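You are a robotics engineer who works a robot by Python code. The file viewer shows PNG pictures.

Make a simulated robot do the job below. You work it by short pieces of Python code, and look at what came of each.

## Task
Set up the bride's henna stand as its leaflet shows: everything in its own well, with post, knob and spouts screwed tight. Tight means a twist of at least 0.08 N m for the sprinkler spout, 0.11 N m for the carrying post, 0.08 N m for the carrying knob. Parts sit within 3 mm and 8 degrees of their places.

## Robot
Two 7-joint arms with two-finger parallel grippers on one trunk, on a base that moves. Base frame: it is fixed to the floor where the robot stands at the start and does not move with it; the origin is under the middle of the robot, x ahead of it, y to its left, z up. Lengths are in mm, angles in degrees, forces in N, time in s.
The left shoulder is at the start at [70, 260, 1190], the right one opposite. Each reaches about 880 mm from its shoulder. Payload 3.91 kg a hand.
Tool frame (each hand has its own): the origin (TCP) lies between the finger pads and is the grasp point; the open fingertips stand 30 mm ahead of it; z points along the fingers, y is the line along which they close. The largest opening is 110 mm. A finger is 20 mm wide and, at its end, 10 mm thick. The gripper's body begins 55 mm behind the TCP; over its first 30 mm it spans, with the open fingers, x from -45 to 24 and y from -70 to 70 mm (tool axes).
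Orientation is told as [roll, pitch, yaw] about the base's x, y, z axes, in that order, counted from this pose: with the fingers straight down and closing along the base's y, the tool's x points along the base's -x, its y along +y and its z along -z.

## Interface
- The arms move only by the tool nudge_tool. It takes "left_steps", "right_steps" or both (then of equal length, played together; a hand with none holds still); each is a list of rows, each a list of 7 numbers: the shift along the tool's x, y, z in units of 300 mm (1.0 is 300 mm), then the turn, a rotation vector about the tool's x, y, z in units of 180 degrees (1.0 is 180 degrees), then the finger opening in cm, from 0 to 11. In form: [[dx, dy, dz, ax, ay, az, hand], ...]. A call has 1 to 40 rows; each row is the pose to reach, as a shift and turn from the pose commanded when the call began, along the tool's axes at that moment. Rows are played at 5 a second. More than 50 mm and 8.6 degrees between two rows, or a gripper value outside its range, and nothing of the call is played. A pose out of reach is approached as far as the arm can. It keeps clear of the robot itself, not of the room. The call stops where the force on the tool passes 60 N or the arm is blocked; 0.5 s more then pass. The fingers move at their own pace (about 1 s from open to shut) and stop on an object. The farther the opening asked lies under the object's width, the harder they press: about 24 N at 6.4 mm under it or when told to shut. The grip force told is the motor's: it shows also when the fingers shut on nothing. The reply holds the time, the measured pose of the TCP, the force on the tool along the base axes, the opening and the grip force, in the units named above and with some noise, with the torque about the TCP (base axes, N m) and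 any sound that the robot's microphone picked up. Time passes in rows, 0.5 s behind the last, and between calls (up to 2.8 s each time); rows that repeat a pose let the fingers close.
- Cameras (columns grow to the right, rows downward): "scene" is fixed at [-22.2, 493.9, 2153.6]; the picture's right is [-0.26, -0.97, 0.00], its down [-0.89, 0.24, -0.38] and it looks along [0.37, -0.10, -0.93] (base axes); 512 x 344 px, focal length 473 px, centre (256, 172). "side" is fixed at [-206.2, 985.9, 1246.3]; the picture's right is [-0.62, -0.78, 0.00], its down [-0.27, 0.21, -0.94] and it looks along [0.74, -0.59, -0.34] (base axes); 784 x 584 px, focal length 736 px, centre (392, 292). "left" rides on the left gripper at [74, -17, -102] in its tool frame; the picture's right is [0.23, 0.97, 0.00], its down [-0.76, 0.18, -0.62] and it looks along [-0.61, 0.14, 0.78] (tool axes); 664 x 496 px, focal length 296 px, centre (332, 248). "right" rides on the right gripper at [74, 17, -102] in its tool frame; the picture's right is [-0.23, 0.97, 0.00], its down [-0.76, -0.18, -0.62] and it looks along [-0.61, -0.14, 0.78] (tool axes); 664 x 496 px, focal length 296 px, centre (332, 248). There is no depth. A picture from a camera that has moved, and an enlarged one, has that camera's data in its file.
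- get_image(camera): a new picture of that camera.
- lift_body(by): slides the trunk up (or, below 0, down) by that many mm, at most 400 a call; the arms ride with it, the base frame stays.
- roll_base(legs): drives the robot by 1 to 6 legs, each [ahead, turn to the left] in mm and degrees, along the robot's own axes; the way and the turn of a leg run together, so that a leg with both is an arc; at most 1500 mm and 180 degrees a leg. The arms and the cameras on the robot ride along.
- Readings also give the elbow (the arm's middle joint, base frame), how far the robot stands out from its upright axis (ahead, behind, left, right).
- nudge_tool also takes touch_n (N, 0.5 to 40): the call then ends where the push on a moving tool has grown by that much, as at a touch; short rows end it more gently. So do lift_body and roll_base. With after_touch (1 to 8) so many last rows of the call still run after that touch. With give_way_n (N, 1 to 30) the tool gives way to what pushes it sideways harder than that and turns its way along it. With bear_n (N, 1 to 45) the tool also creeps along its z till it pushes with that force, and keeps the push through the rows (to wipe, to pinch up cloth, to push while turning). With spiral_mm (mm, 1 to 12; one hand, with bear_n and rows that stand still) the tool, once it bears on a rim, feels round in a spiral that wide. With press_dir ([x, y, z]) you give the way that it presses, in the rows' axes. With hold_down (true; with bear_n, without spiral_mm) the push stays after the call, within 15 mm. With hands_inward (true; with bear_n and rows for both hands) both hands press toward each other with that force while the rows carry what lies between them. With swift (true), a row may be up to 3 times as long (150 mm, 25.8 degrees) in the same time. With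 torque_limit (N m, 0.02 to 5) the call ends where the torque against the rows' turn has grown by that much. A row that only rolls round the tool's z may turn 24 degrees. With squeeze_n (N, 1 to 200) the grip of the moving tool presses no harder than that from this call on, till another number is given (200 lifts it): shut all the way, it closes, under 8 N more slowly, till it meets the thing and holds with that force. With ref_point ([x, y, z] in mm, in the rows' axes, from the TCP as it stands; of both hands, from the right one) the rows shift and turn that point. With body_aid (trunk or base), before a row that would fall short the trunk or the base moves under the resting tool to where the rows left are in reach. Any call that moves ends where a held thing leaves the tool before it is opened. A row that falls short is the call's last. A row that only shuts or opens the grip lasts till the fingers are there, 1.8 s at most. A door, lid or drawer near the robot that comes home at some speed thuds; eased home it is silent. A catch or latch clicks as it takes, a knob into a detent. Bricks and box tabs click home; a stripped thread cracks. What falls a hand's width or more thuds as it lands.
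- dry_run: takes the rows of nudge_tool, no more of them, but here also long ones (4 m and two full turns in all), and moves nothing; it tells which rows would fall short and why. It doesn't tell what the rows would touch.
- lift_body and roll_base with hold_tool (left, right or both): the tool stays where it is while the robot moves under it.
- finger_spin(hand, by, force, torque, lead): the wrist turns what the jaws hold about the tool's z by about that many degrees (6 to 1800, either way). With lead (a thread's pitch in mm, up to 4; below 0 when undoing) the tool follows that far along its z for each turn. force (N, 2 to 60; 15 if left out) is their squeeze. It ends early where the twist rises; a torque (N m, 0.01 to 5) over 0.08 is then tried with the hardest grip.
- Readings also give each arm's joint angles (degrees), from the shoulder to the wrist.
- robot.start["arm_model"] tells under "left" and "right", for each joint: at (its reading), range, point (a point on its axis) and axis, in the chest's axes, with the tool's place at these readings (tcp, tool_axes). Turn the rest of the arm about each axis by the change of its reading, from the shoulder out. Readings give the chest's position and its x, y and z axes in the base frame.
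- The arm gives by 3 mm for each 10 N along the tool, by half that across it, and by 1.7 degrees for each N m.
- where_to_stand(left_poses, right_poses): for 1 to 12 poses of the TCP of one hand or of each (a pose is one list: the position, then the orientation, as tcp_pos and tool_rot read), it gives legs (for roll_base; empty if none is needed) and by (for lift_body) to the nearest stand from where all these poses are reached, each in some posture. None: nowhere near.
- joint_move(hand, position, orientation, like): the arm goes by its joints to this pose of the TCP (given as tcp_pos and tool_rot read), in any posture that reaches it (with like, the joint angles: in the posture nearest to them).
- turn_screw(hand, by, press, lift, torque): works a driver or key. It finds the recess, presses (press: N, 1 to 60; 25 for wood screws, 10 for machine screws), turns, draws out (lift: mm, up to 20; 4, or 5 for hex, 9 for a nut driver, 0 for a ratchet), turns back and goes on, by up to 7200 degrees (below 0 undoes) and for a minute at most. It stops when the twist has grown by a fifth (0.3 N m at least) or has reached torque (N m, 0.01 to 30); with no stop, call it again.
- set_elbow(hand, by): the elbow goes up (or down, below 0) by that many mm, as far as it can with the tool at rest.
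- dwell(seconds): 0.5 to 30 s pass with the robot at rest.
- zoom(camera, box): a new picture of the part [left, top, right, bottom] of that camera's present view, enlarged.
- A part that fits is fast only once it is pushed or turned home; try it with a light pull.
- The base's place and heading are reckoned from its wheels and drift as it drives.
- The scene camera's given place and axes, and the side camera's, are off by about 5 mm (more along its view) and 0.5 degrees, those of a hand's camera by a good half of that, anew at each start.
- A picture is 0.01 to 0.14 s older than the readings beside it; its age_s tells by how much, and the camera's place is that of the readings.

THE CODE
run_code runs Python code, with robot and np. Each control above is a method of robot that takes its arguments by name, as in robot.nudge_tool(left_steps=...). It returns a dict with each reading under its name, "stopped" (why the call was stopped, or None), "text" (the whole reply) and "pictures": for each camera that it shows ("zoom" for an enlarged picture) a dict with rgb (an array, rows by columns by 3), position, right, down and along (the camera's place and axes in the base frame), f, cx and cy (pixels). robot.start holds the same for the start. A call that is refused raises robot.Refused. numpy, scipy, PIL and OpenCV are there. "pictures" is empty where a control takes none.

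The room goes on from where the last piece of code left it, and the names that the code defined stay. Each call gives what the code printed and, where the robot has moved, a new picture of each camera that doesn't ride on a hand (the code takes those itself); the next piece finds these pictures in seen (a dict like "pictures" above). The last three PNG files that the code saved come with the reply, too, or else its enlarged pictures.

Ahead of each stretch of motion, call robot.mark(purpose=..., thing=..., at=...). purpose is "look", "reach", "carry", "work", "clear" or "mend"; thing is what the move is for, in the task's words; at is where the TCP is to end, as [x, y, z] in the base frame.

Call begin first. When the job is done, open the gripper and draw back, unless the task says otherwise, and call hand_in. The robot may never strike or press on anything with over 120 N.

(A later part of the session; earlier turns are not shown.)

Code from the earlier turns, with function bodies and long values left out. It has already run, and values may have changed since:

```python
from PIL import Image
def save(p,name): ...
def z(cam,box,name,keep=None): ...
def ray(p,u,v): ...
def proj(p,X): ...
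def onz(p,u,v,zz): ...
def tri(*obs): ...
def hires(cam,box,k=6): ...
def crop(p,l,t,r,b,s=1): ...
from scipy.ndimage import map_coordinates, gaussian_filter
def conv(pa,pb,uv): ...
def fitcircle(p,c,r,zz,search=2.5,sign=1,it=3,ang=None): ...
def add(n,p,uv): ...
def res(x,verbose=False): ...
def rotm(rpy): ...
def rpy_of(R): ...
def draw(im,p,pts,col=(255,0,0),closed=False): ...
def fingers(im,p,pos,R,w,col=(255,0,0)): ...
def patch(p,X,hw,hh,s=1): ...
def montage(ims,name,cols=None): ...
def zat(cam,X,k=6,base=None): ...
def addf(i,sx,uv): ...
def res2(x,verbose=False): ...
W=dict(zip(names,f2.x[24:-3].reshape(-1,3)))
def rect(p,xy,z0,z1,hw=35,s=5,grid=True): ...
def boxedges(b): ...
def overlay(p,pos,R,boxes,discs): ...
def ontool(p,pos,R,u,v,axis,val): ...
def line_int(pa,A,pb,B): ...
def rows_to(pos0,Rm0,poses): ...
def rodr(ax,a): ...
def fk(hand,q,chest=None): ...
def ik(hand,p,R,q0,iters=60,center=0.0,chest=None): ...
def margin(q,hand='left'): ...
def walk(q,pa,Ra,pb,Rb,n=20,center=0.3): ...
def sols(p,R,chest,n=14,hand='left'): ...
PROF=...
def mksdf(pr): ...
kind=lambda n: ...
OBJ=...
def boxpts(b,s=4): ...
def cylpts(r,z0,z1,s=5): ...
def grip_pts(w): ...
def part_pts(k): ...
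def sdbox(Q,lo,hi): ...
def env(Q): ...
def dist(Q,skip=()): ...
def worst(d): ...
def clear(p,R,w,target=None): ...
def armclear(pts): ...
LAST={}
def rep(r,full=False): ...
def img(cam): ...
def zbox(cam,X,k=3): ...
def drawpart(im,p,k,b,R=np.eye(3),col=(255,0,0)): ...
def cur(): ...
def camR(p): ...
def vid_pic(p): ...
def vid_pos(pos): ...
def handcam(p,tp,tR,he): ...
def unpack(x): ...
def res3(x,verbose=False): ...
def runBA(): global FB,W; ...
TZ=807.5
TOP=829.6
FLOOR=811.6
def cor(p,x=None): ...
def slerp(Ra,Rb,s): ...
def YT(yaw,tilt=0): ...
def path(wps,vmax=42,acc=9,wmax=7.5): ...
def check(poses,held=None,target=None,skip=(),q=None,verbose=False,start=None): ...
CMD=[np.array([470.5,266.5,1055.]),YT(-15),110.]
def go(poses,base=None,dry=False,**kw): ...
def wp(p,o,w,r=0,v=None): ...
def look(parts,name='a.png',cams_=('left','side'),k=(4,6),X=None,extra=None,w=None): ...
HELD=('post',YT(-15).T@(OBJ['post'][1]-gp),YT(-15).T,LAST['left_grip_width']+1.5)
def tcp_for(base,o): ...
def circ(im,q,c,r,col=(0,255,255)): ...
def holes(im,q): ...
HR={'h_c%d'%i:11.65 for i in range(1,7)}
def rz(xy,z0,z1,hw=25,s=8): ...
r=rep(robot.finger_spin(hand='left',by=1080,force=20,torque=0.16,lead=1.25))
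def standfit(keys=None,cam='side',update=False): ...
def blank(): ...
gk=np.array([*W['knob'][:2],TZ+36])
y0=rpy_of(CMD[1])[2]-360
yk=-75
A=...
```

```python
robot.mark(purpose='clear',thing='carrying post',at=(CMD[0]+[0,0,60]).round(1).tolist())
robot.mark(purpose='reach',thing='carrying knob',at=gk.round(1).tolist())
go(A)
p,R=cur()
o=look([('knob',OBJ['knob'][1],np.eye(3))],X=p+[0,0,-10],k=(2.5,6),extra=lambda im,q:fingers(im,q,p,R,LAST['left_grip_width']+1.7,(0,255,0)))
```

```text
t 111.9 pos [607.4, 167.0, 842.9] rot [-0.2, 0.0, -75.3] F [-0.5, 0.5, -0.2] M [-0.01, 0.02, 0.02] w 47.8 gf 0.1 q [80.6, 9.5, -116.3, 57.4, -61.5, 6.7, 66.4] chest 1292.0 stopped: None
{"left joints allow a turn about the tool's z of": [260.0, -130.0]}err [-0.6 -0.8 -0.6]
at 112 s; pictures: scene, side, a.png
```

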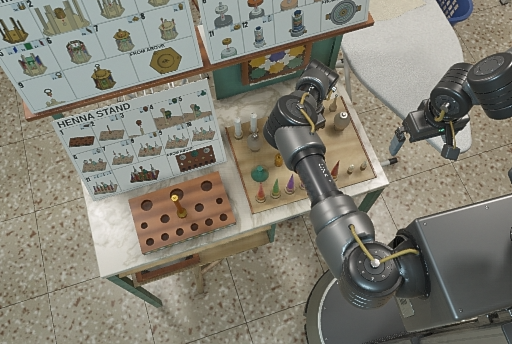

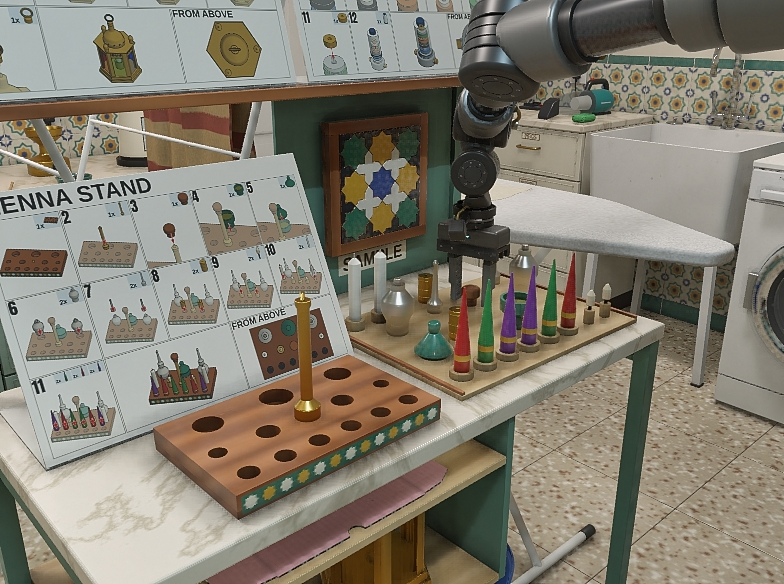

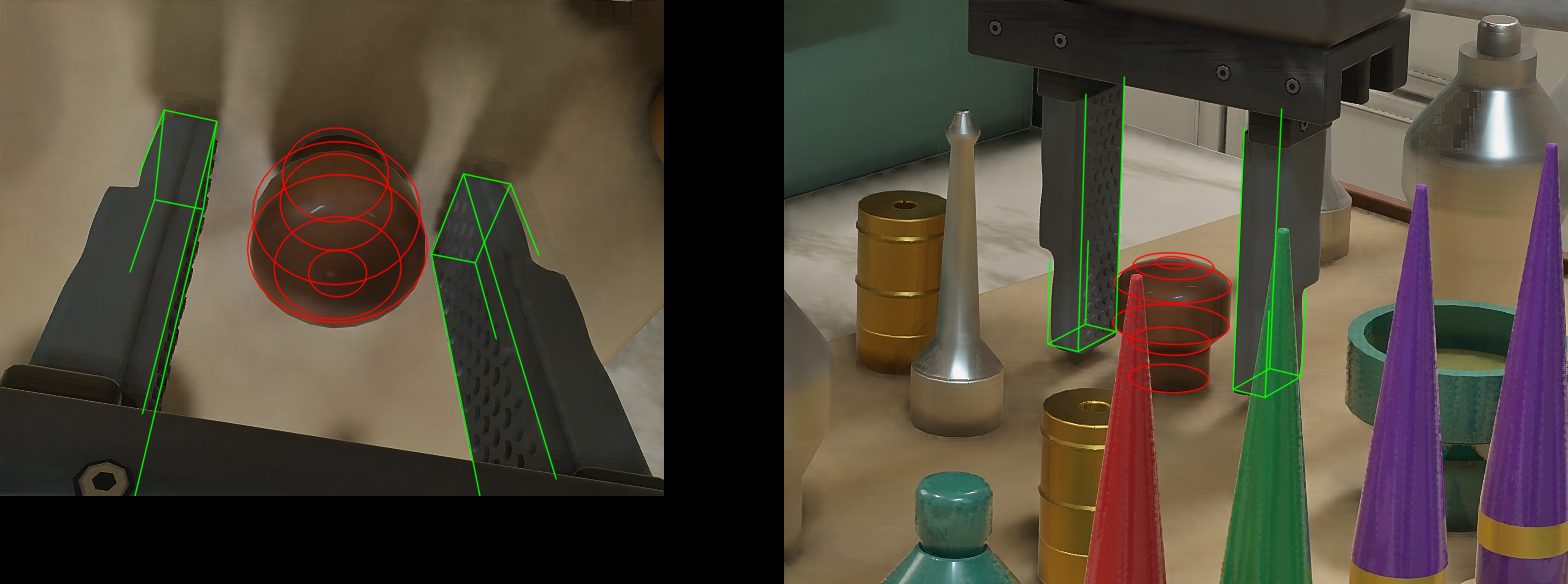

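```python
def grab(name,g,o,wmin,wmax,shift=(0,0,0),close=0,**kw):
    global HELD
    p=CMD[0]+np.array(shift,float)
    go([(p,YT(*o),close)],**kw)
    w=LAST['left_grip_width'];assert wmin<w<wmax,w
    HELD=(name,YT(*o).T@(OBJ[name][1]-g),YT(*o).T,w+1.5)
robot.mark(purpose='reach',thing='carrying knob',at=gk.round(1).tolist())
grab('knob',gk,(yk,0),27,34,shift=(0.5,0.1,0));CMD[0]=gk.copy()
tb=np.array([*W['stud'][:2],978.4+4]);hov=tcp_for(tb,(yk,0))
B=path([wp(gk,(yk,0),0),wp(gk+[0,0,45],(yk,0),0,20,25),wp(gk+[-45,40,150],(yk,0),0,50),wp(hov+[0,0,24],(yk,0),0,22),wp(hov,(yk,0),0,0,12)])
check(B,held=HELD,skip=('tray',),start=(gk,YT(yk),0));blank()
```

```text
t 112.7 pos [608.2, 168.2, 842.9] rot [-0.2, 0.0, -75.2] F [-0.7, 0.3, -0.6] M [0.03, 0.03, -0.02] w 30.4 gf 23.9 q [80.6, 9.3, -116.4, 56.7, -61.5, 7.0, 66.1] chest 1292.0 stopped: None
{"left joints allow a turn about the tool's z of": [260.0, -120.0]}err [-0.3  0.3 -0.6]
19 rows; near: {('held', 'table'): (10.3, 0), ('arm', 'shelf'): (20.4, 1), ('held', 'post'): (4.0, 18)} ; joint margin 3 q end [ 110.   74. -120.   90.  -80.    6.   30.]
at 113 s; pictures: scene, side, a.png
```

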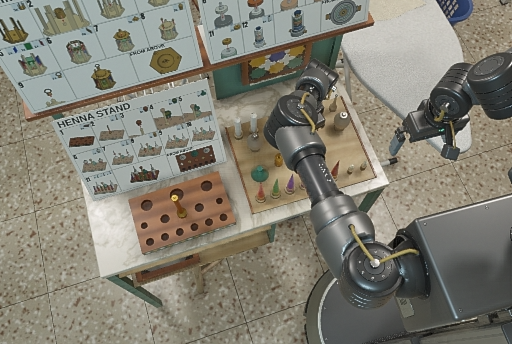

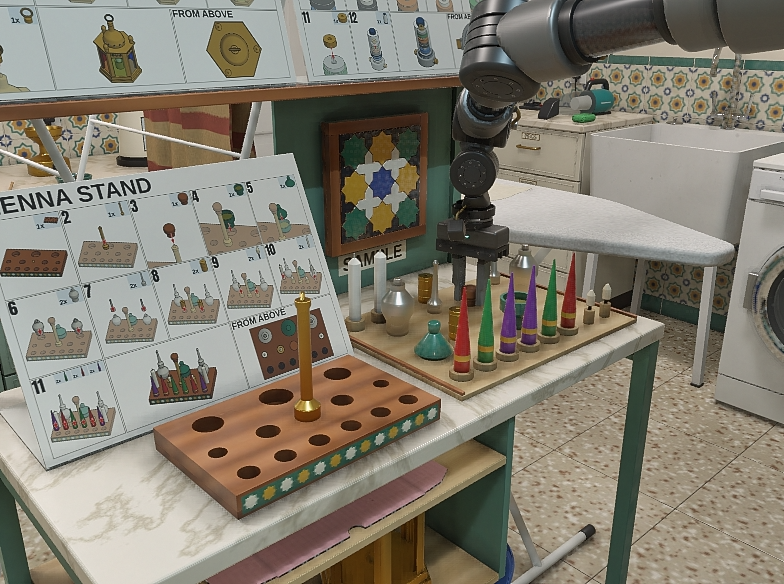

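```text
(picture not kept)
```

```python
robot.mark(purpose='carry',thing='carrying knob',at=(hov-[0,0,9]).round(1).tolist())
go(B)
o=look([('knob',tb,np.eye(3)),('post',OBJ['post'][1],np.eye(3))],X=tb+[0,0,3],k=(3,6),extra=holes)
```

```text
t 117.0 pos [431.6, 599.5, 1016.9] rot [0.0, 0.0, -75.1] F [0.4, 0.8, 0.6] M [-0.04, 0.02, 0.01] w 30.4 gf 23.9 q [115.0, 73.1, -126.3, 90.0, -77.7, 7.0, 30.2] chest 1290.1 stopped: None
{"left joints allow a turn about the tool's z of": [200.0, -140.0]}err [ 2.4 -0.3 -1.5]
at 117 s; pictures: scene, side, a.png
```

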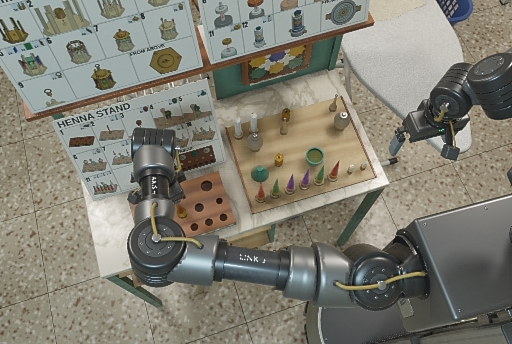

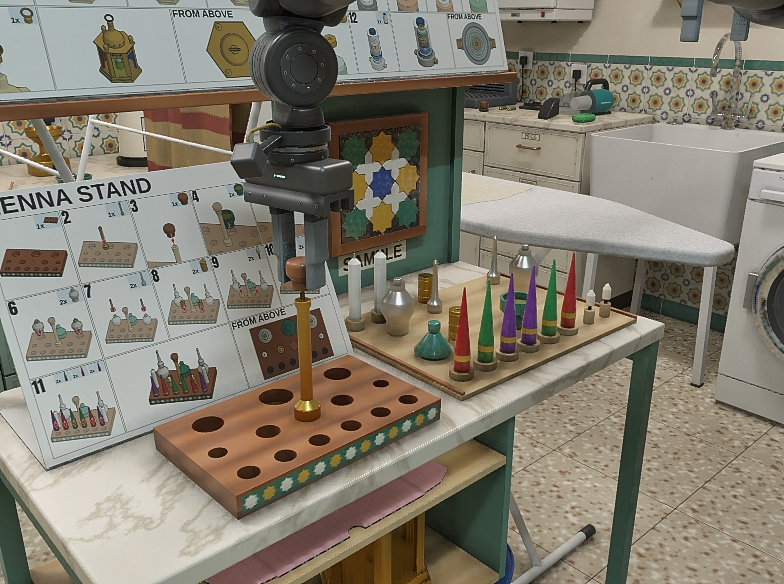

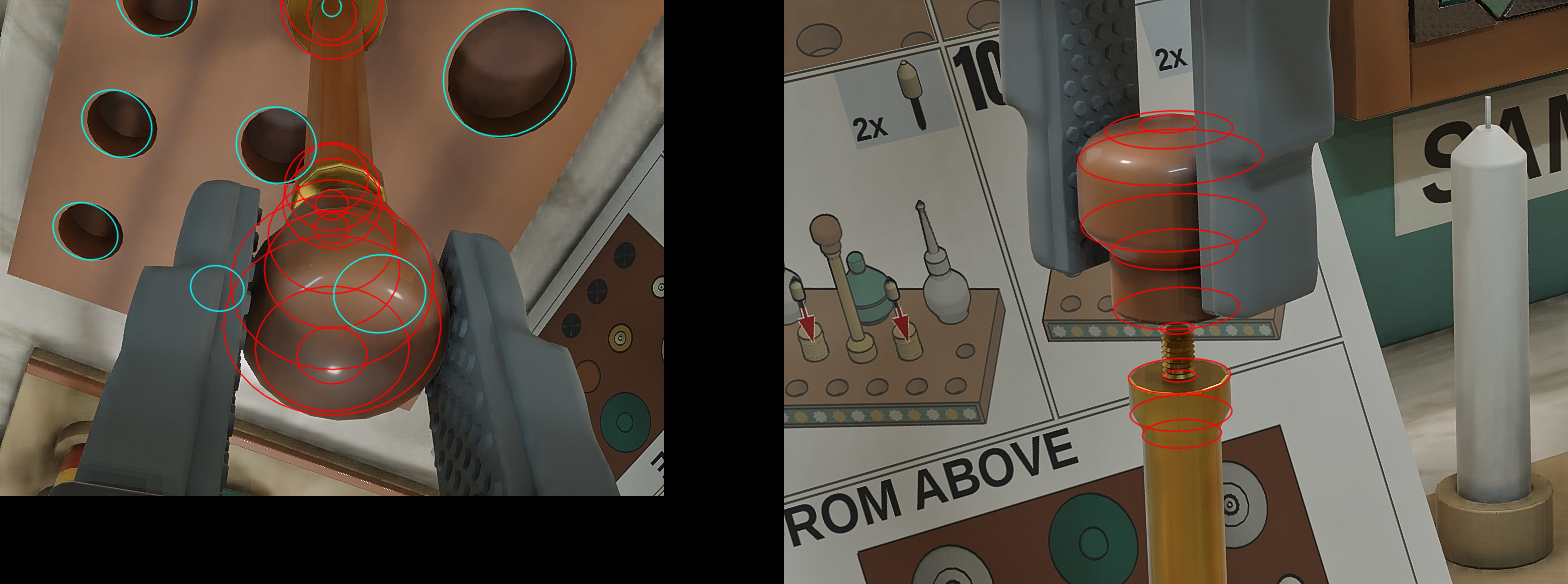

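```python
def handfit(keys=None,k=2.0,verbose=True):
    """true TCP from the wells seen by the hand camera"""
    q=cor(hires('left',[0,0,664,330],k));p0=q['position'].copy();used=[]
    for it in range(2):
        A=np.zeros((3,3));b=np.zeros(3);used=[]
        for kk in keys or HR:
            uv=proj(q,W[kk])
            if not(15<uv[0]<q['rgb'].shape[1]-15 and 15<uv[1]<q['rgb'].shape[0]-15) or (W[kk]-q['position'])@q['along']<10:continue
            c,r,e=fitcircle(q,W[kk],HR[kk],TOP,search=2.5 if it==0 else 1.2,it=3)
            if e<0.12 and abs(r-HR[kk])<0.35:
                d=np.r_[c,TOP]-q['position'];d/=np.linalg.norm(d);M=np.eye(3)-np.outer(d,d);A+=M/0.15**2;b+=M@(W[kk]-q['position'])/0.15**2;used.append(kk[2:])
        A+=np.eye(3)/0.8**2;b+=(p0-q['position'])/0.8**2
        q['position']=q['position']+np.linalg.solve(A,b)
    tp=np.array(LAST['left_tcp_pos'])+q['position']-p0
    if verbose:print('true tcp',tp.round(2),'vs cmd',(tp-CMD[0]).round(2),used)
    return tp
def silh(q,k,b,Rm,zr=None):
    pr=PROF[k];out=[];o=Rm.T@(q['position']-b);rho=np.hypot(o[0],o[1]);ph=np.arctan2(o[1],o[0])
    for (r0,z0),(r1,z1) in zip(pr[:-1],pr[1:]):
        if z1-z0<1:continue
        m=(r1-r0)/(z1-z0)
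        for zz in np.arange(z0+.7,z1-.5,0.7):
            if zr and not any(a<=zz<=c for a,c in zr):continue
            r=r0+m*(zz-z0);cs=(r+m*(o[2]-zz))/rho
            if abs(cs)>=1:continue
            for sg in(1,-1):
                t=ph+sg*np.arccos(cs);n=np.array([np.cos(t),np.sin(t),-m]);out.append((b+Rm@[r*np.cos(t),r*np.sin(t),zz],Rm@n/np.linalg.norm(n),sg,zz))
    return out
def edgeoff(q,X,N,search=2.0):
    g=q.get('g3')
    if g is None:g=q['g3']=gaussian_filter(np.log(q['rgb'].astype(np.float32)+12),(1,1,0))
    s=np.linspace(-search,search,41);uv=proj(q,X[:,None]+N[:,None]*s[None,:,None])
    v=np.stack([map_coordinates(g[...,c],[uv[...,1]-.5,uv[...,0]-.5],order=1) for c in range(3)],-1)
    return s,np.linalg.norm(np.gradient(v,axis=1),axis=2)
def sidefit(q,k,b,zr,Rm=np.eye(3),search=2.0,sides=(1,-1)):
    """outward offsets of the two outlines, and their mean normals"""
    S_=silh(q,k,b,Rm,zr);out={}
    for sg in sides:
        X=np.array([a[0] for a in S_ if a[2]==sg]);N=np.array([a[1] for a in S_ if a[2]==sg]);s,G=edgeoff(q,X,N,search);m=G.mean(0);j=m.argmax()
        out[sg]=(round(s[j],2),round(float(m[j]/np.median(m)),1),N.mean(0).round(2))
    return out
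tp=handfit()
qs=cor(zat('side',tb,6))
print(sidefit(qs,'knob',tb,[(0,10),(16,28)]));print(sidefit(qs,'post',OBJ['post'][1],[(100,128)]))
ql=zat('left',tb+[0,0,10],4);ql['tp']=tp;ql=cor(ql);R=cur()[1];hb=tp+R@HELD[1];print(hb)
im=ql['rgb'].copy();drawpart(im,ql,'knob',hb);holes(im,ql)
for zz,r in((140,9),(133,9)):circ(im,ql,OBJ['post'][1]+[0,0,zz],r,(0,255,0))
montage([im,rect(qs,W['stud'],960,1020,25,8)],'a.png')
```

```text
true tcp [ 429.82  599.33 1017.62] vs cmd [ 0.6  -0.49 -0.78] ['c3', 'c4', 'c5', 'c6', 'kohlL', 'sprL', 'bowl']
{1: (np.float64(-2.0), 1.3, array([-0.54, -0.84,  0.  ])), -1: (np.float64(0.3), 8.7, array([0.51, 0.86, 0.  ]))}
{1: (np.float64(-0.1), 5.4, array([-0.53, -0.85,  0.  ])), -1: (np.float64(0.1), 7.4, array([0.51, 0.86, 0.  ]))}
[429.81890862 599.33178128 981.615003  ]
at 117 s; pictures: a.png
```

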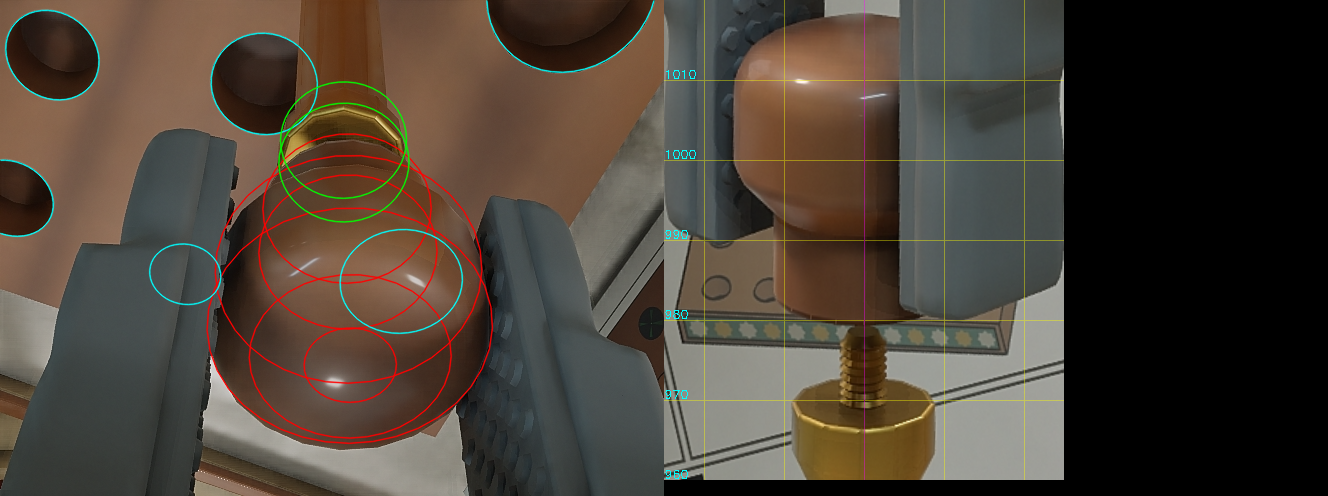

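```python
def lower(dxy,depth,o,step=1.5,touch=4,w=0,**kw):
    p0=CMD[0].copy();n=int(np.ceil(depth/step))
    return go([(p0+[dxy[0],dxy[1],-depth*(i+1)/n],YT(*o),w) for i in range(n)],touch_n=touch,**kw)
r=lower((-0.7,0.5),13,(yk,0))
print('base z est',cur()[0][2]-36)
montage([rz(W['stud'],960,1020)],'a.png')
```

```text
t 119.3 pos [429.3, 600.7, 1007.1] rot [0.0, 0.0, -75.1] F [0.1, -0.5, 0.6] M [-0.01, 0.01, -0.05] w 30.4 gf 23.8 q [113.4, 73.1, -126.4, 89.8, -76.1, 6.7, 30.1] chest 1290.0 stopped: stopped in row 9 (left hand): the force on the tool changed by as much as was asked; the commanded pose now lies on the row's line, as far along as the tool got
{"left joints allow a turn about the tool's z of": [200.0, -140.0], 'stopped in row 9 (left hand)': "the force on the tool changed by as much as was asked; the commanded pose now lies on the row's line, as far along as the tool got"}base z est 971.1
at 119 s; pictures: scene, side, a.png
```

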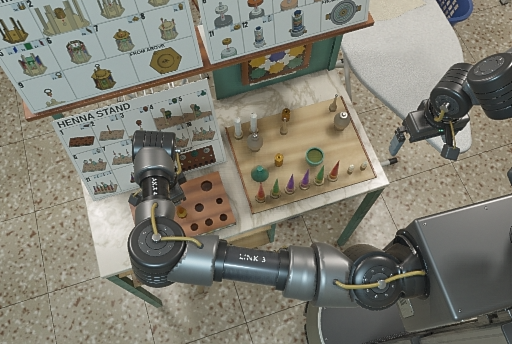

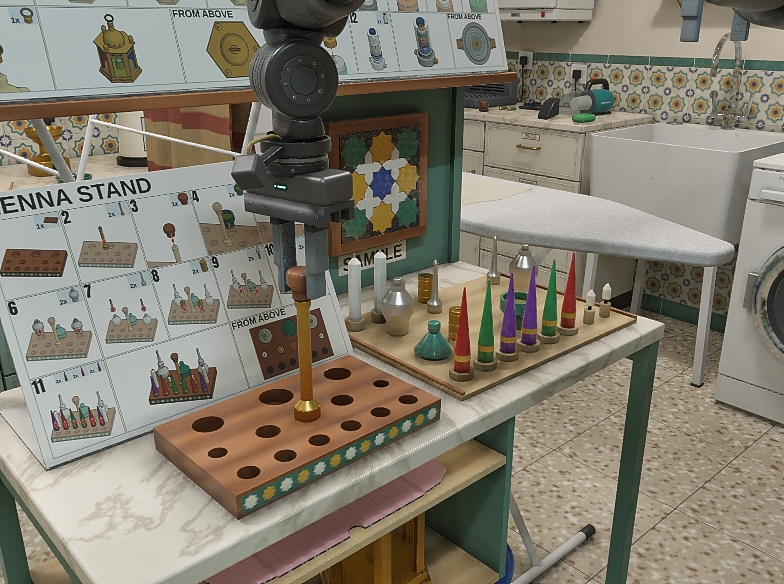

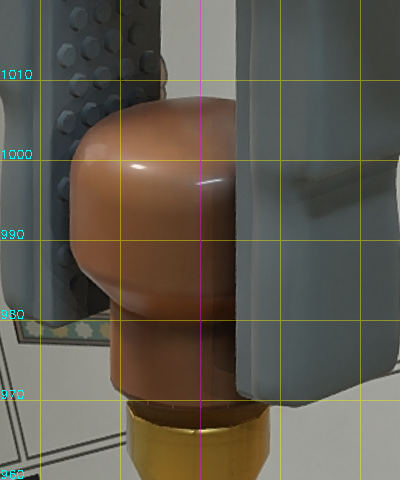

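```python
def rep(r,full=False):
    LAST.update({k:v for k,v in r.items() if k!='pictures'})
    print('t',r['t'],'pos',r['left_tcp_pos'],'rot',r['left_tool_rot'],'F',r['left_wrist_force'],'M',r['left_moment'],'w',r['left_grip_width'],'gf',r['left_grip_force'],'q',r['left_joint angles'],'chest',r['chest position'][2],'| stopped:',(r['stopped'] or '')[:110])
    x=[l for l in r['text'].split('\n') if not l.startswith(('left_','right_','chest','trunk','robot','stands','t:','left joints allow','stopped'))]
    if x:print(x)
    return r
robot.mark(purpose='work',thing='carrying knob',at=[429.2,599.8,1005])
r=rep(robot.finger_spin(hand='left',by=1440,force=18,torque=0.125,lead=1.0))
standfit()
montage([rz(W['stud'],950,1020)],'a.png')
```

```text
t 184.2 pos [429.0, 598.6, 1005.3] rot [0.1, -0.3, 86.1] F [-0.1, 0.3, 0.1] M [0.0, 0.02, 0.01] w 46.3 gf 0.1 q [105.4, 74.4, -114.1, 89.3, -81.0, 3.9, -169.5] chest 1284.2 | stopped: 
['fingers rolled: 858.0', 'strokes: 9']
stand shift [-0.06  0.12] turn -0.03 n 13
at 184 s; pictures: scene, side, a.png
```

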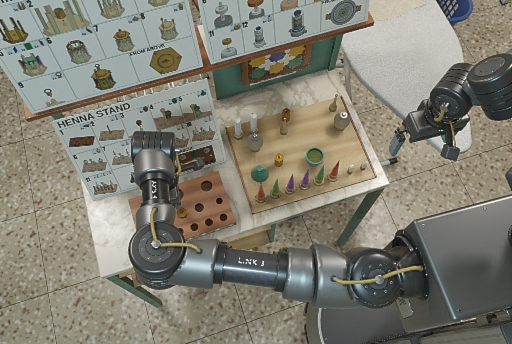

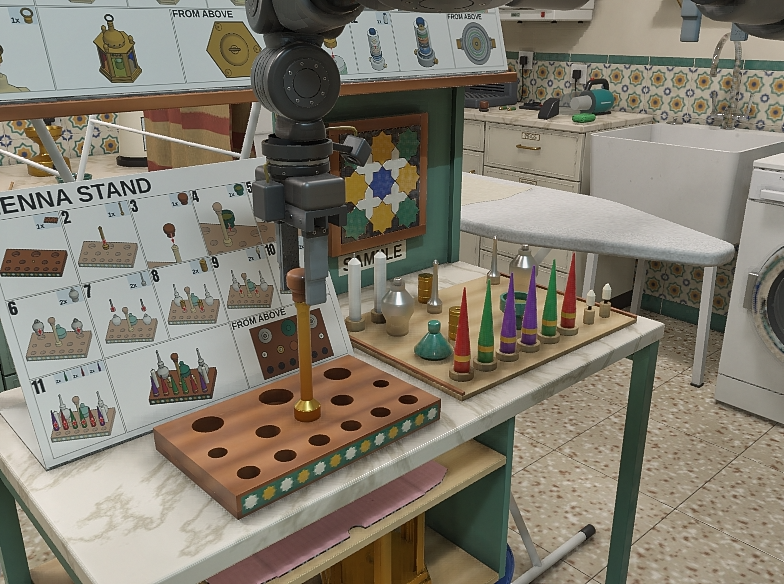

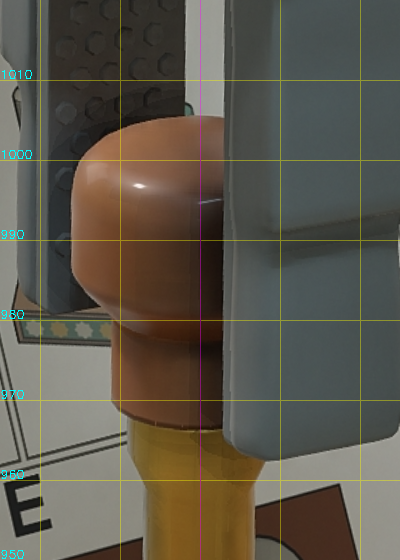

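```python
print(r['text'][-400:])
r=rep(robot.finger_spin(hand='left',by=540,force=18,torque=0.125,lead=1.0))
standfit()
montage([rz(W['stud'],950,1020)],'a.png')
```

```text
right_grip_force: 0.1
right_joint angles: [132.8, -3.6, -84.7, 113.0, -71.8, 39.3, -144.7]
right_elbow: [342.6, -205.4, 1541.3]
trunk travel left (down, up): [-798.0, 142.0]
robot x, y, heading: [-3.3, -1.9, 0.1]
stands out: [487.0, 284.0, 682.0, 323.0]
chest position: [0.5, -0.0, 1284.2]
chest axes: [[1.0, 0.0, -0.0001], [0.0, 1.0, -0.0002], [0.0001, 0.0002, 1.0]]
fingers rolled: 858.0
strokes: 9
t 223.3 pos [429.3, 598.4, 1004.0] rot [0.0, 0.0, 78.3] F [-0.3, 1.0, 1.3] M [0.05, -0.01, 0.02] w 30.6 gf 16.7 q [124.3, 70.2, -142.8, 91.9, -69.6, 10.2, -173.3] chest 1284.1 | stopped: the arm has no room for the strokes
['fingers rolled: 165.0', 'strokes: 7']
stand shift [-0.06  0.12] turn -0.03 n 13
at 223 s; pictures: scene, side, a.png
```

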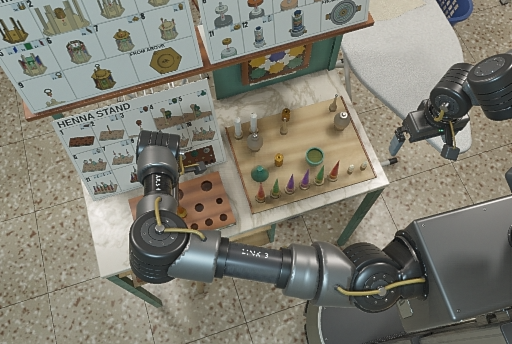

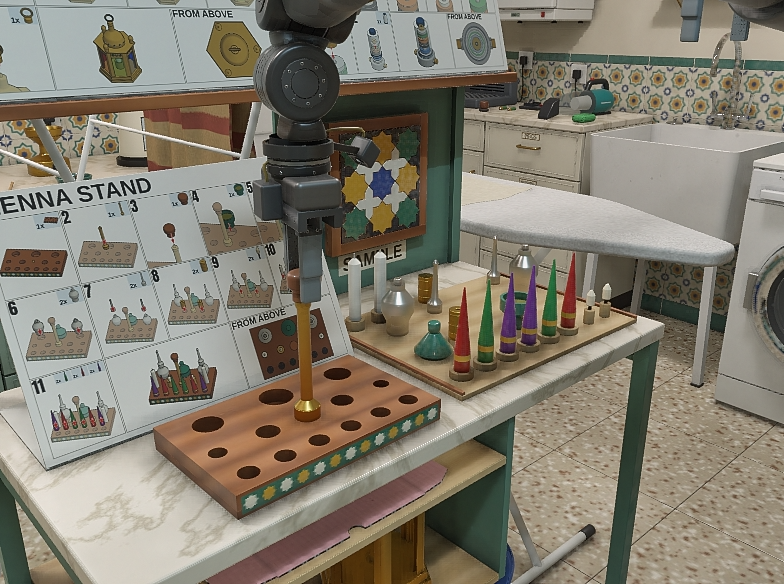

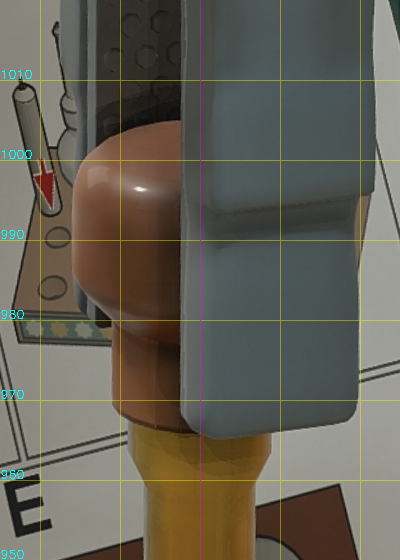

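```python
def roll_rows(total,w,step=24,first=None):
    n=int(np.ceil(abs(total)/step));rows=[] if first is None else [[0,0,0,0,0,0,first/10]]
    for i in range(n):
        a=total*(i+1)/n;a=(a+180)%360-180 if abs(a)>180 else a
        rows.append([0,0,0,0,0,a/180,w/10])
    return rows
robot.mark(purpose='work',thing='carrying knob',at=[429.2,599.8,1004])
r=rep(robot.nudge_tool(left_steps=roll_rows(-216,44,first=44)))
r=rep(robot.finger_spin(hand='left',by=360,force=18,torque=0.125,lead=1.0))
standfit()
montage([rz(W['stud'],950,1020)],'a.png')
```

```text
t 226.8 pos [430.6, 597.5, 1004.3] rot [-0.1, -0.1, -66.2] F [-0.4, 0.2, 0.0] M [-0.01, 0.02, 0.01] w 44.5 gf 0.0 q [111.3, 73.7, -121.8, 89.9, -78.7, 5.9, 39.0] chest 1280.8 | stopped: 
t 239.8 pos [430.9, 599.6, 1004.1] rot [0.1, -0.2, -58.5] F [0.3, -0.8, -0.4] M [-0.01, 0.0, 0.01] w 47.3 gf 0.1 q [105.5, 74.6, -113.6, 89.1, -81.2, 4.2, 45.5] chest 1280.8 | stopped: the twist at the wrist rose to the torque asked for
['fingers rolled: 41.0', 'strokes: 2']
stand shift [-0.07  0.1 ] turn -0.04 n 13
at 240 s; pictures: scene, side, a.png
```

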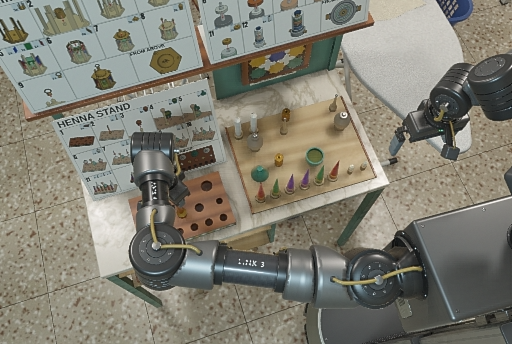

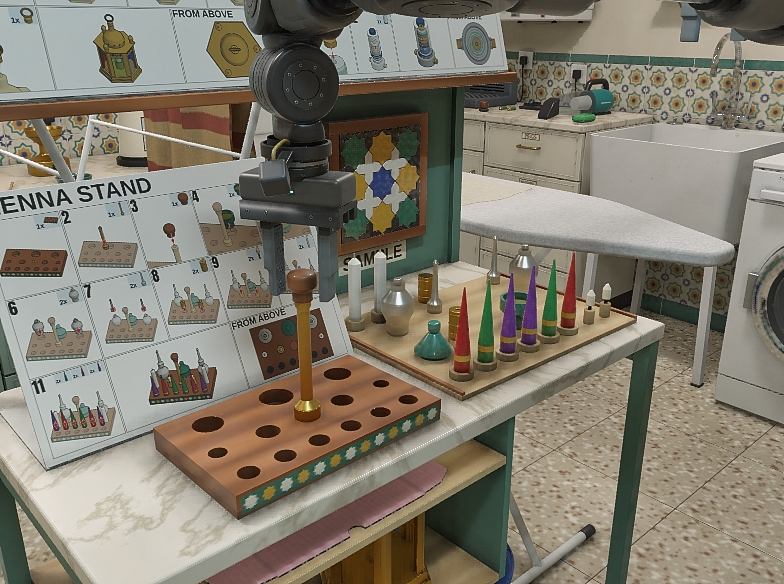

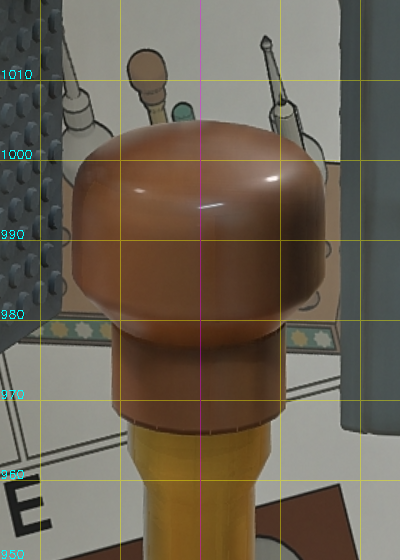

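```python
OBJ['knob']=('knob',np.array([*W['stud'][:2],TOP+140]))
CMD[0]=np.array([430.4,599.0,1004.2]);CMD[1]=cur()[1];CMD[2]=47
def gpose(base,h,o,d=20):
    """grip point h over the part's base, lying d ahead of the TCP"""
    return np.array(base,float)+[0,0,h]-YT(*o)@[0,0,d]
def scan(name,base,h,w,tilts,yaws,d=20,up=(0,12,25)):
    for t in tilts:
        s='tilt %d: '%t
        for y in yaws:
            g=gpose(base,h,(y,t),d);m=min([min(c['body'],c['fing'] if c['fing'][1] not in('tray','stand') else (99,'')) for c in(clear(g+[0,0,u],YT(y,t),w,name) for u in up)])
            s+='%d:%.0f(%s) '%(y,m[0],m[1][:5])
        print(s)
dest=np.r_[W['h_bowl'][:2],FLOOR]
scan('bowl',dest,36,66,(0,10,20,30),range(-210,61,30))
scan('bowl',OBJ['bowl'][1],36,70,(0,10,20),range(-210,31,30))
blank()
```

```text
tilt 0: -210:-7(knob) -180:0(knob) -150:-5(knob) -120:-5(knob) -90:-10(knob) -60:-13(knob) -30:-5(knob) 0:-12(knob) 30:10(knob) 60:-5(knob) 
tilt 10: -210:10(knob) -180:20(knob) -150:14(knob) -120:9(knob) -90:-10(knob) -60:-12(knob) -30:-9(knob) 0:-13(knob) 30:-11(knob) 60:-13(knob) 
tilt 20: -210:5(leafl) -180:-3(leafl) -150:17(leafl) -120:13(post) -90:2(post) -60:-13(knob) -30:-13(knob) 0:-10(knob) 30:-10(knob) 60:-14(knob) 
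tilt 30: -210:-5(leafl) -180:-5(leafl) -150:-4(leafl) -120:15(post) -90:2(post) -60:-6(post) -30:-12(knob) 0:-8(knob) 30:-12(knob) 60:-10(knob) 
tilt 0: -210:12(green) -180:18(green) -150:11(green) -120:3(green) -90:4(green) -60:10(green) -30:13(red2) 0:29(red2) 30:21(pur2) 
tilt 10: -210:22(red2) -180:33(green) -150:23(green) -120:11(green) -90:4(green) -60:-2(green) -30:9(red2) 0:22(red2) 30:13(green) 
tilt 20: -210:21(red2) -180:39(spout) -150:28(pur2) -120:10(green) -90:4(green) -60:-3(green) -30:1(green) 0:5(red2) 30:-1(green)
at 240 s; pictures: a.png
```

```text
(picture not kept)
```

```python
ob=(-180,10);gb=gpose(OBJ['bowl'][1],36,ob);y0=rpy_of(CMD[1])[2]
ex=-CMD[1][:,0]
A=path([wp(CMD[0],(y0,0),47),wp(CMD[0]+ex*45+[0,0,4],(y0,0),47,12,25),wp(gb+[0,25,115],ob,72,60),wp(gb+[0,0,40],ob,72,10),wp(gb,ob,72,0,16)])
qq=check(A,target='bowl',start=tuple(CMD))
HELD=('bowl',YT(*ob).T@(OBJ['bowl'][1]-gb),YT(*ob).T,56)
tb=np.r_[W['h_bowl'][:2],TOP+4];hov=tcp_for(tb,ob)
B=path([wp(gb,ob,0),wp(gb+[0,0,60],ob,0,30,22),wp(gb+[12,90,105],ob,0,40,36),wp(hov+[15,-110,70],ob,0,40,36),wp(hov+[0,0,30],ob,0,22,30),wp(hov,ob,0,0,12)],acc=7)
check(B,held=HELD,skip=('tray',),q=qq,start=(gb,YT(*ob),0));blank()
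```

```text
25 rows; near: {('fing', 'knob'): (7.0, 0)} ; joint margin 5 q end [  85.   18. -115.   85.  -67.    6.  -23.]
21 rows; near: {('held', 'table'): (9.9, 0), ('held', 'stand'): (4.0, 20)} ; joint margin 9 q end [  84.   50. -117.   49.  -73.   18.  -89.]
at 240 s; pictures: a.png
```

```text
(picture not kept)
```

```python
tp=handfit();CMD[0]=tp
robot.mark(purpose='reach',thing='henna bowl',at=gb.round(1).tolist())
go(A)
p,R=cur()
o=look([('bowl',OBJ['bowl'][1],np.eye(3))],X=p+[0,0,-15],k=(2,6),extra=lambda im,q:fingers(im,q,p,R,LAST['left_grip_width']+1.7,(0,255,0)))
```

```text
true tcp [ 429.72  599.21 1003.67] vs cmd [-0.68  0.21 -0.53] ['c3', 'c4', 'c5', 'c6', 'kohlL', 'kohlR', 'sprL', 'bowl']
t 245.8 pos [499.8, 176.3, 863.6] rot [-0.4, -10.1, -179.8] F [-0.2, -0.6, -0.3] M [0.01, -0.01, 0.02] w 72.3 gf 0.0 q [89.4, 15.9, -124.7, 86.7, -58.6, 10.8, -18.8] chest 1280.7 | stopped: 
err [-1.7  1.2  0.4]
at 246 s; pictures: scene, side, a.png
```

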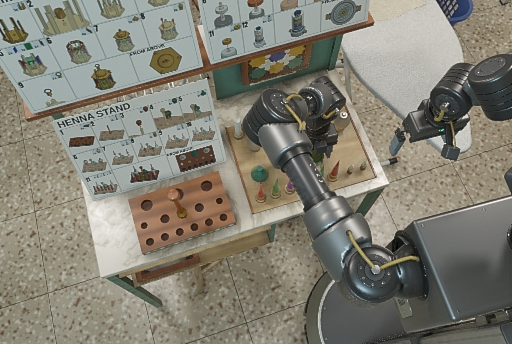

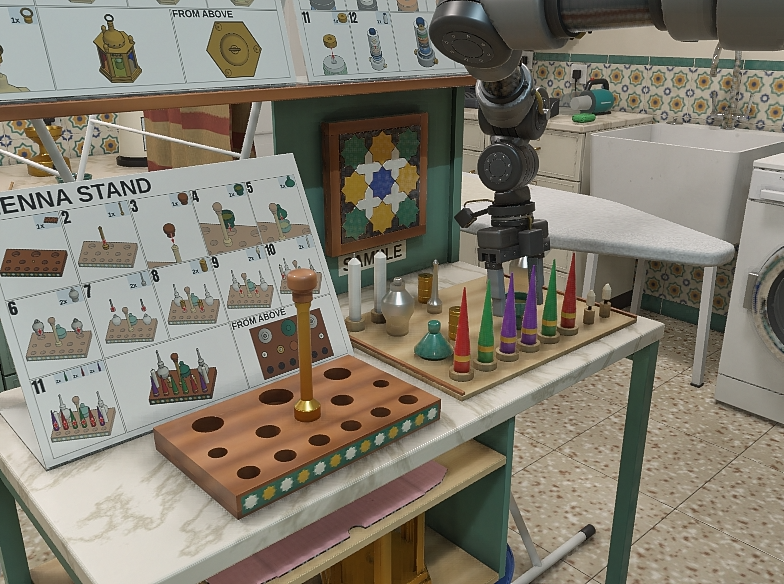

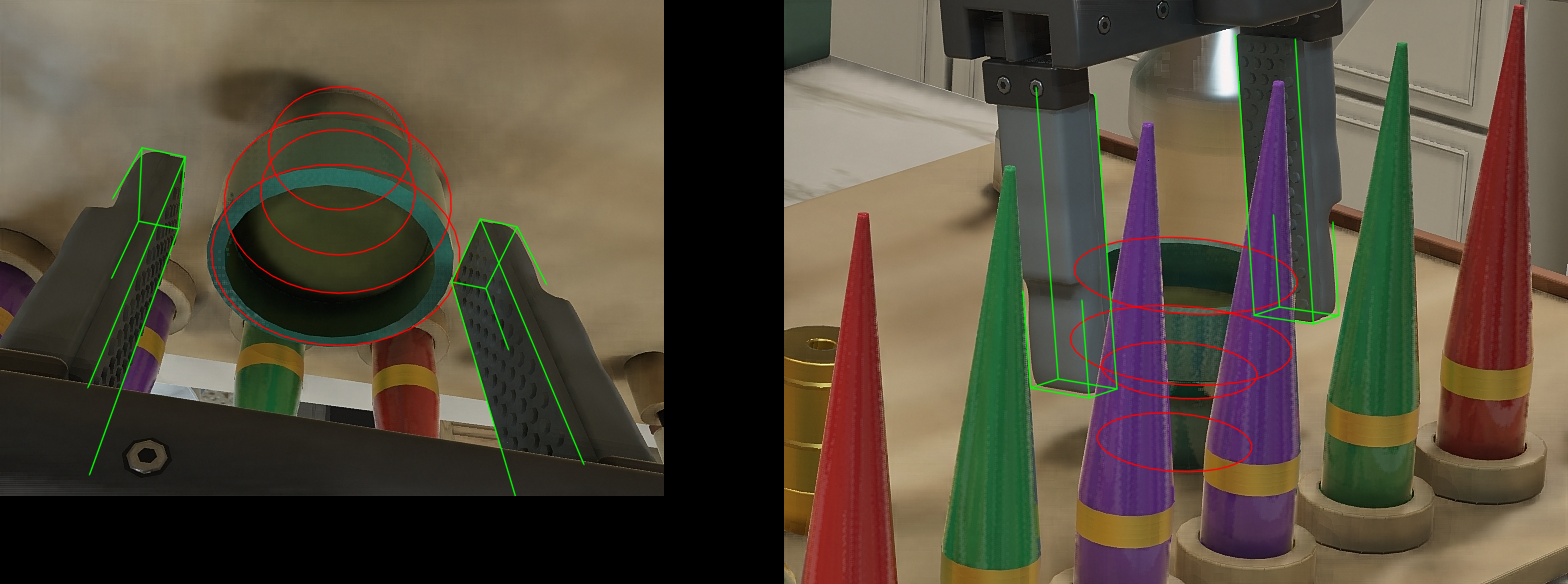

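```python
grab('bowl',gb,ob,51,58)
robot.mark(purpose='carry',thing='henna bowl',at=(hov-[0,0,22]).round(1).tolist())
go(B)
def hover_check(name,tb,zr,kl=2.5,showz=10,rim=None):
    tp=handfit();R=cur()[1];hb=tp+R@HELD[1];k=OBJ[name][0];Rh=R@HELD[2]
    print('part base by hand',hb.round(2),'minus target',(hb-tb).round(2))
    ql=zat('left',tb+[0,0,showz],kl);ql['tp']=tp;ql=cor(ql);qs=cor(zat('side',tb+[0,0,showz],6))
    for nm,q in(('hand',ql),('side',qs)):
        s=sidefit(q,k,hb,zr,Rh);print(nm,{a:(float(b[0]),b[1],b[2].tolist()) for a,b in s.items()})
    if rim:
        c,r,e=fitcircle(ql,hb,rim[0],hb[2]+rim[1],search=1.5,sign=0);print('rim',(c-tb[:2]).round(2),round(r,2),round(e,2))
    ims=[]
    for q in(ql,qs):
        im=q['rgb'].copy();drawpart(im,q,k,hb,Rh);holes(im,q);ims.append(im)
    montage(ims,'a.png');return tp,ql,qs
tp,ql,qs=hover_check('bowl',tb,[(1,18)],rim=(24,46))
```

```text
t 246.9 pos [500.4, 175.9, 864.1] rot [-0.3, -10.2, -179.8] F [-0.1, 0.0, 1.0] M [-0.01, 0.03, -0.01] w 55.0 gf 23.1 q [89.5, 16.0, -124.7, 86.7, -58.7, 10.9, -18.8] chest 1280.7 | stopped: 
err [-1.1  0.8  0.9]
t 251.6 pos [493.9, 605.3, 890.0] rot [-0.3, -10.2, -179.8] F [0.1, 0.6, -1.1] M [-0.01, 0.05, 0.03] w 55.0 gf 23.6 q [89.1, 49.5, -129.3, 53.1, -66.8, 23.6, -83.4] chest 1281.3 | stopped: 
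err [-0.5  0.7  0.7]
true tcp [494.43 605.27 889.87] vs cmd [0.07 0.71 0.58] ['c3', 'candL', 'candR', 'sprL', 'sprR']
part base by hand [490.76 605.55 834.19] minus target [-0.12  0.99  0.59]
hand {1: (-1.5, 1.9, [-0.0, 1.0, 0.01]), -1: (2.0, 3.1, [0.4, -0.92, -0.01])}
side {1: (-0.2, 4.9, [-0.5, -0.86, -0.0]), -1: (-0.5, 1.5, [0.46, 0.89, 0.0])}
rim [1.72 0.97] 23.65 0.05
at 252 s; pictures: scene, side, a.png
```

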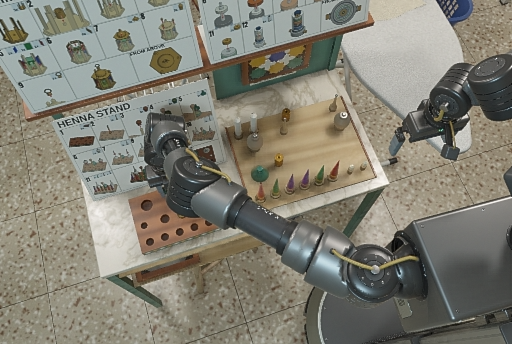

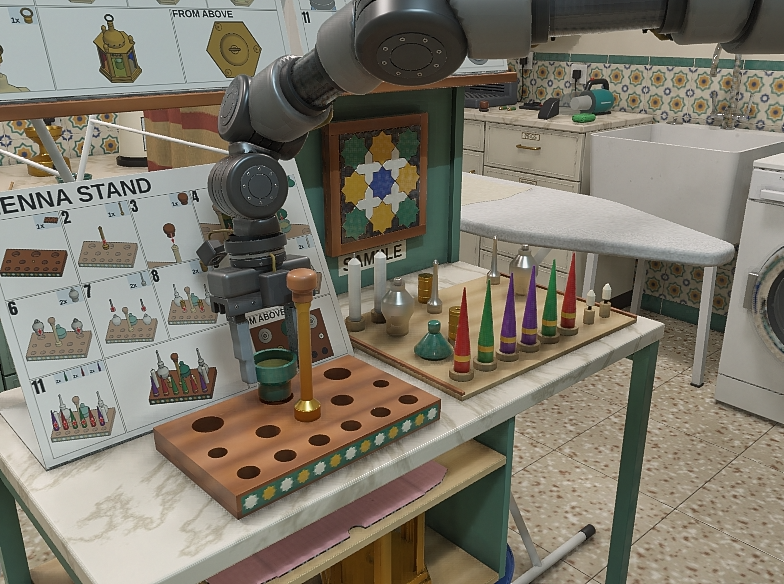

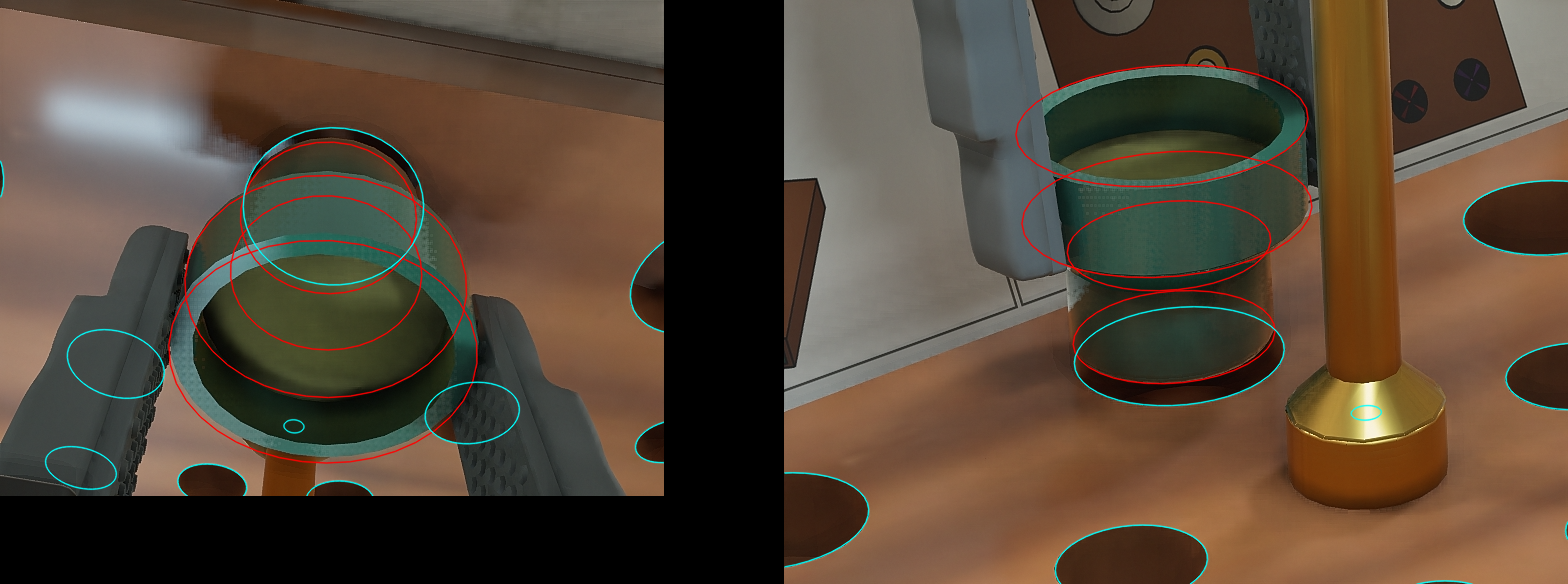

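```python
def insert(dxy,gap,depth,o,touch=4,w=0,**kw):
    """gap: to the rim, depth: from rim to floor"""
    p0=CMD[0].copy();tot=gap+depth
    ds=[gap*0.4,gap*0.8,gap+1.2,gap+3.5]
    while ds[-1]+4.5<tot-2:ds.append(ds[-1]+4.5)
    ds+=[d for d in(tot-1.5,tot+0.3,tot+2,tot+3.5) if d>ds[-1]+0.5]
    r=go([(p0+[dxy[0],dxy[1],-d],YT(*o),w) for d in ds],touch_n=touch,**kw)
    CMD[0][:2]=0.7*(p0[:2]+dxy)+0.3*CMD[0][:2];CMD[1]=YT(*o)
    print('went down',round(p0[2]-cur()[0][2],1),'of',tot);return r
r=insert(np.array([-0.9,-0.8]),4,18,ob)
montage([rz(W['h_bowl'],815,875,35,7)],'a.png')
```

```text
t 254.1 pos [494.0, 605.1, 868.4] rot [-0.3, -10.1, -179.8] F [0.3, -0.6, -0.1] M [0.01, -0.04, -0.02] w 55.0 gf 23.6 q [84.7, 48.7, -125.7, 49.6, -66.5, 22.5, -85.1] chest 1280.9 | stopped: stopped in row 10 (left hand): the force on the tool changed by as much as was asked; the commanded pose now l
went down 20.9 of 22
at 254 s; pictures: scene, side, a.png
```

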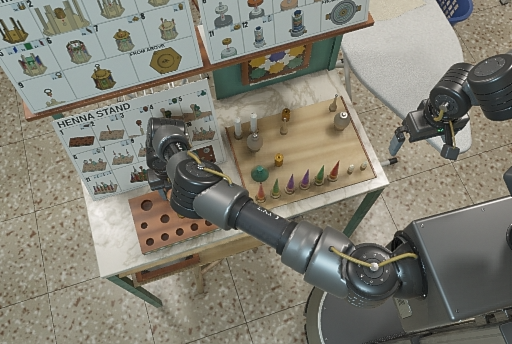

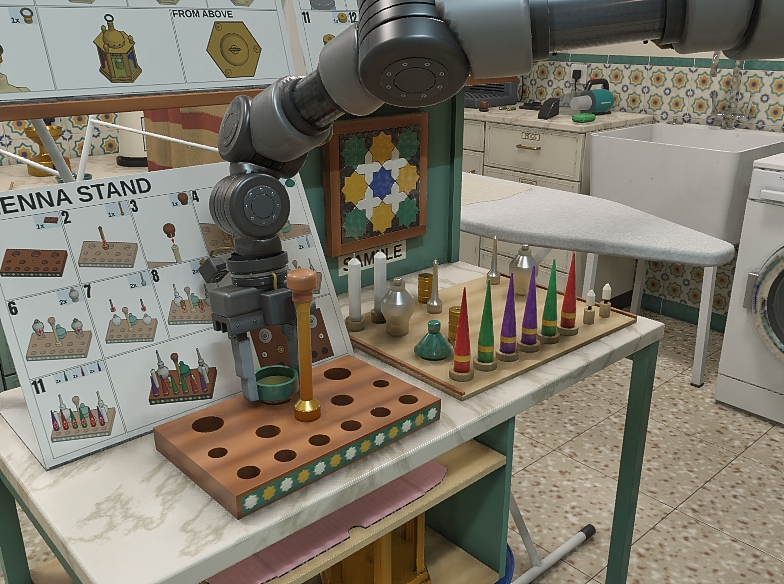

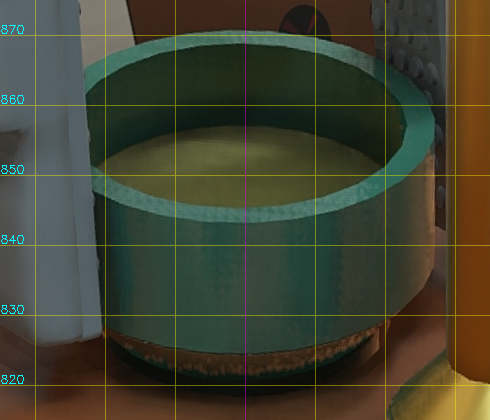

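```python
OBJ['bowl']=('bowl',np.r_[W['h_bowl'][:2],FLOOR])
gl=gpose(OBJ['lid'][1],43,ob,24);p0=CMD[0].copy()
A=[(p0,YT(*ob),68)]+path([wp(p0,ob,68),wp(p0+[5,0,48],ob,68,14,22),wp(p0+[12,-70,70],ob,50,30),wp(gl+[0,0,55],ob,32,35),wp(gl,ob,32,0,16)])
qq=check(A,target='lid');blank()
```

```text
15 rows; near: {('fing', 'stand'): (7.5, 0), ('fing', 'bowl'): (5.5, 0)} ; joint margin 9 q end [  86.   38. -115.   86.  -69.    6.  -43.]
at 254 s; pictures: a.png
```

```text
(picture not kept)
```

```python
def run_release_reach(A,n_clear,prev,thing,g):
    robot.mark(purpose='reach',thing=thing,at=np.round(g,1).tolist());go(A)
def pre_look(name,k=2.5,dz=-15):
    p,R=cur()
    return look([(OBJ[name][0],OBJ[name][1],np.eye(3))],X=p+R@[0,0,-dz],k=(k,6),extra=lambda im,q:fingers(im,q,p,R,LAST['left_grip_width']+1.7,(0,255,0)))
robot.mark(purpose='clear',thing='henna bowl',at=p0.round(1).tolist())
go(A[:1])
robot.mark(purpose='reach',thing='lid',at=gl.round(1).tolist())
go(A[1:])
o=pre_look('lid')
```

```text
t 254.7 pos [493.9, 605.2, 868.1] rot [-0.3, -10.1, -179.8] F [0.0, 0.3, -0.3] M [-0.01, -0.01, 0.02] w 68.4 gf 0.2 q [84.6, 48.7, -125.7, 49.5, -66.5, 22.5, -85.2] chest 1280.9 | stopped: 
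err [ 0.3  1.  -0.3]
t 258.0 pos [502.1, 346.9, 873.1] rot [0.0, -10.2, 180.0] F [0.0, 0.0, -0.4] M [0.0, 0.02, -0.02] w 32.6 gf 0.0 q [87.2, 38.2, -117.0, 85.9, -68.0, 7.4, -42.2] chest 1280.1 | stopped: 
err [-0.4  0.  -1. ]
at 258 s; pictures: scene, side, a.png
```

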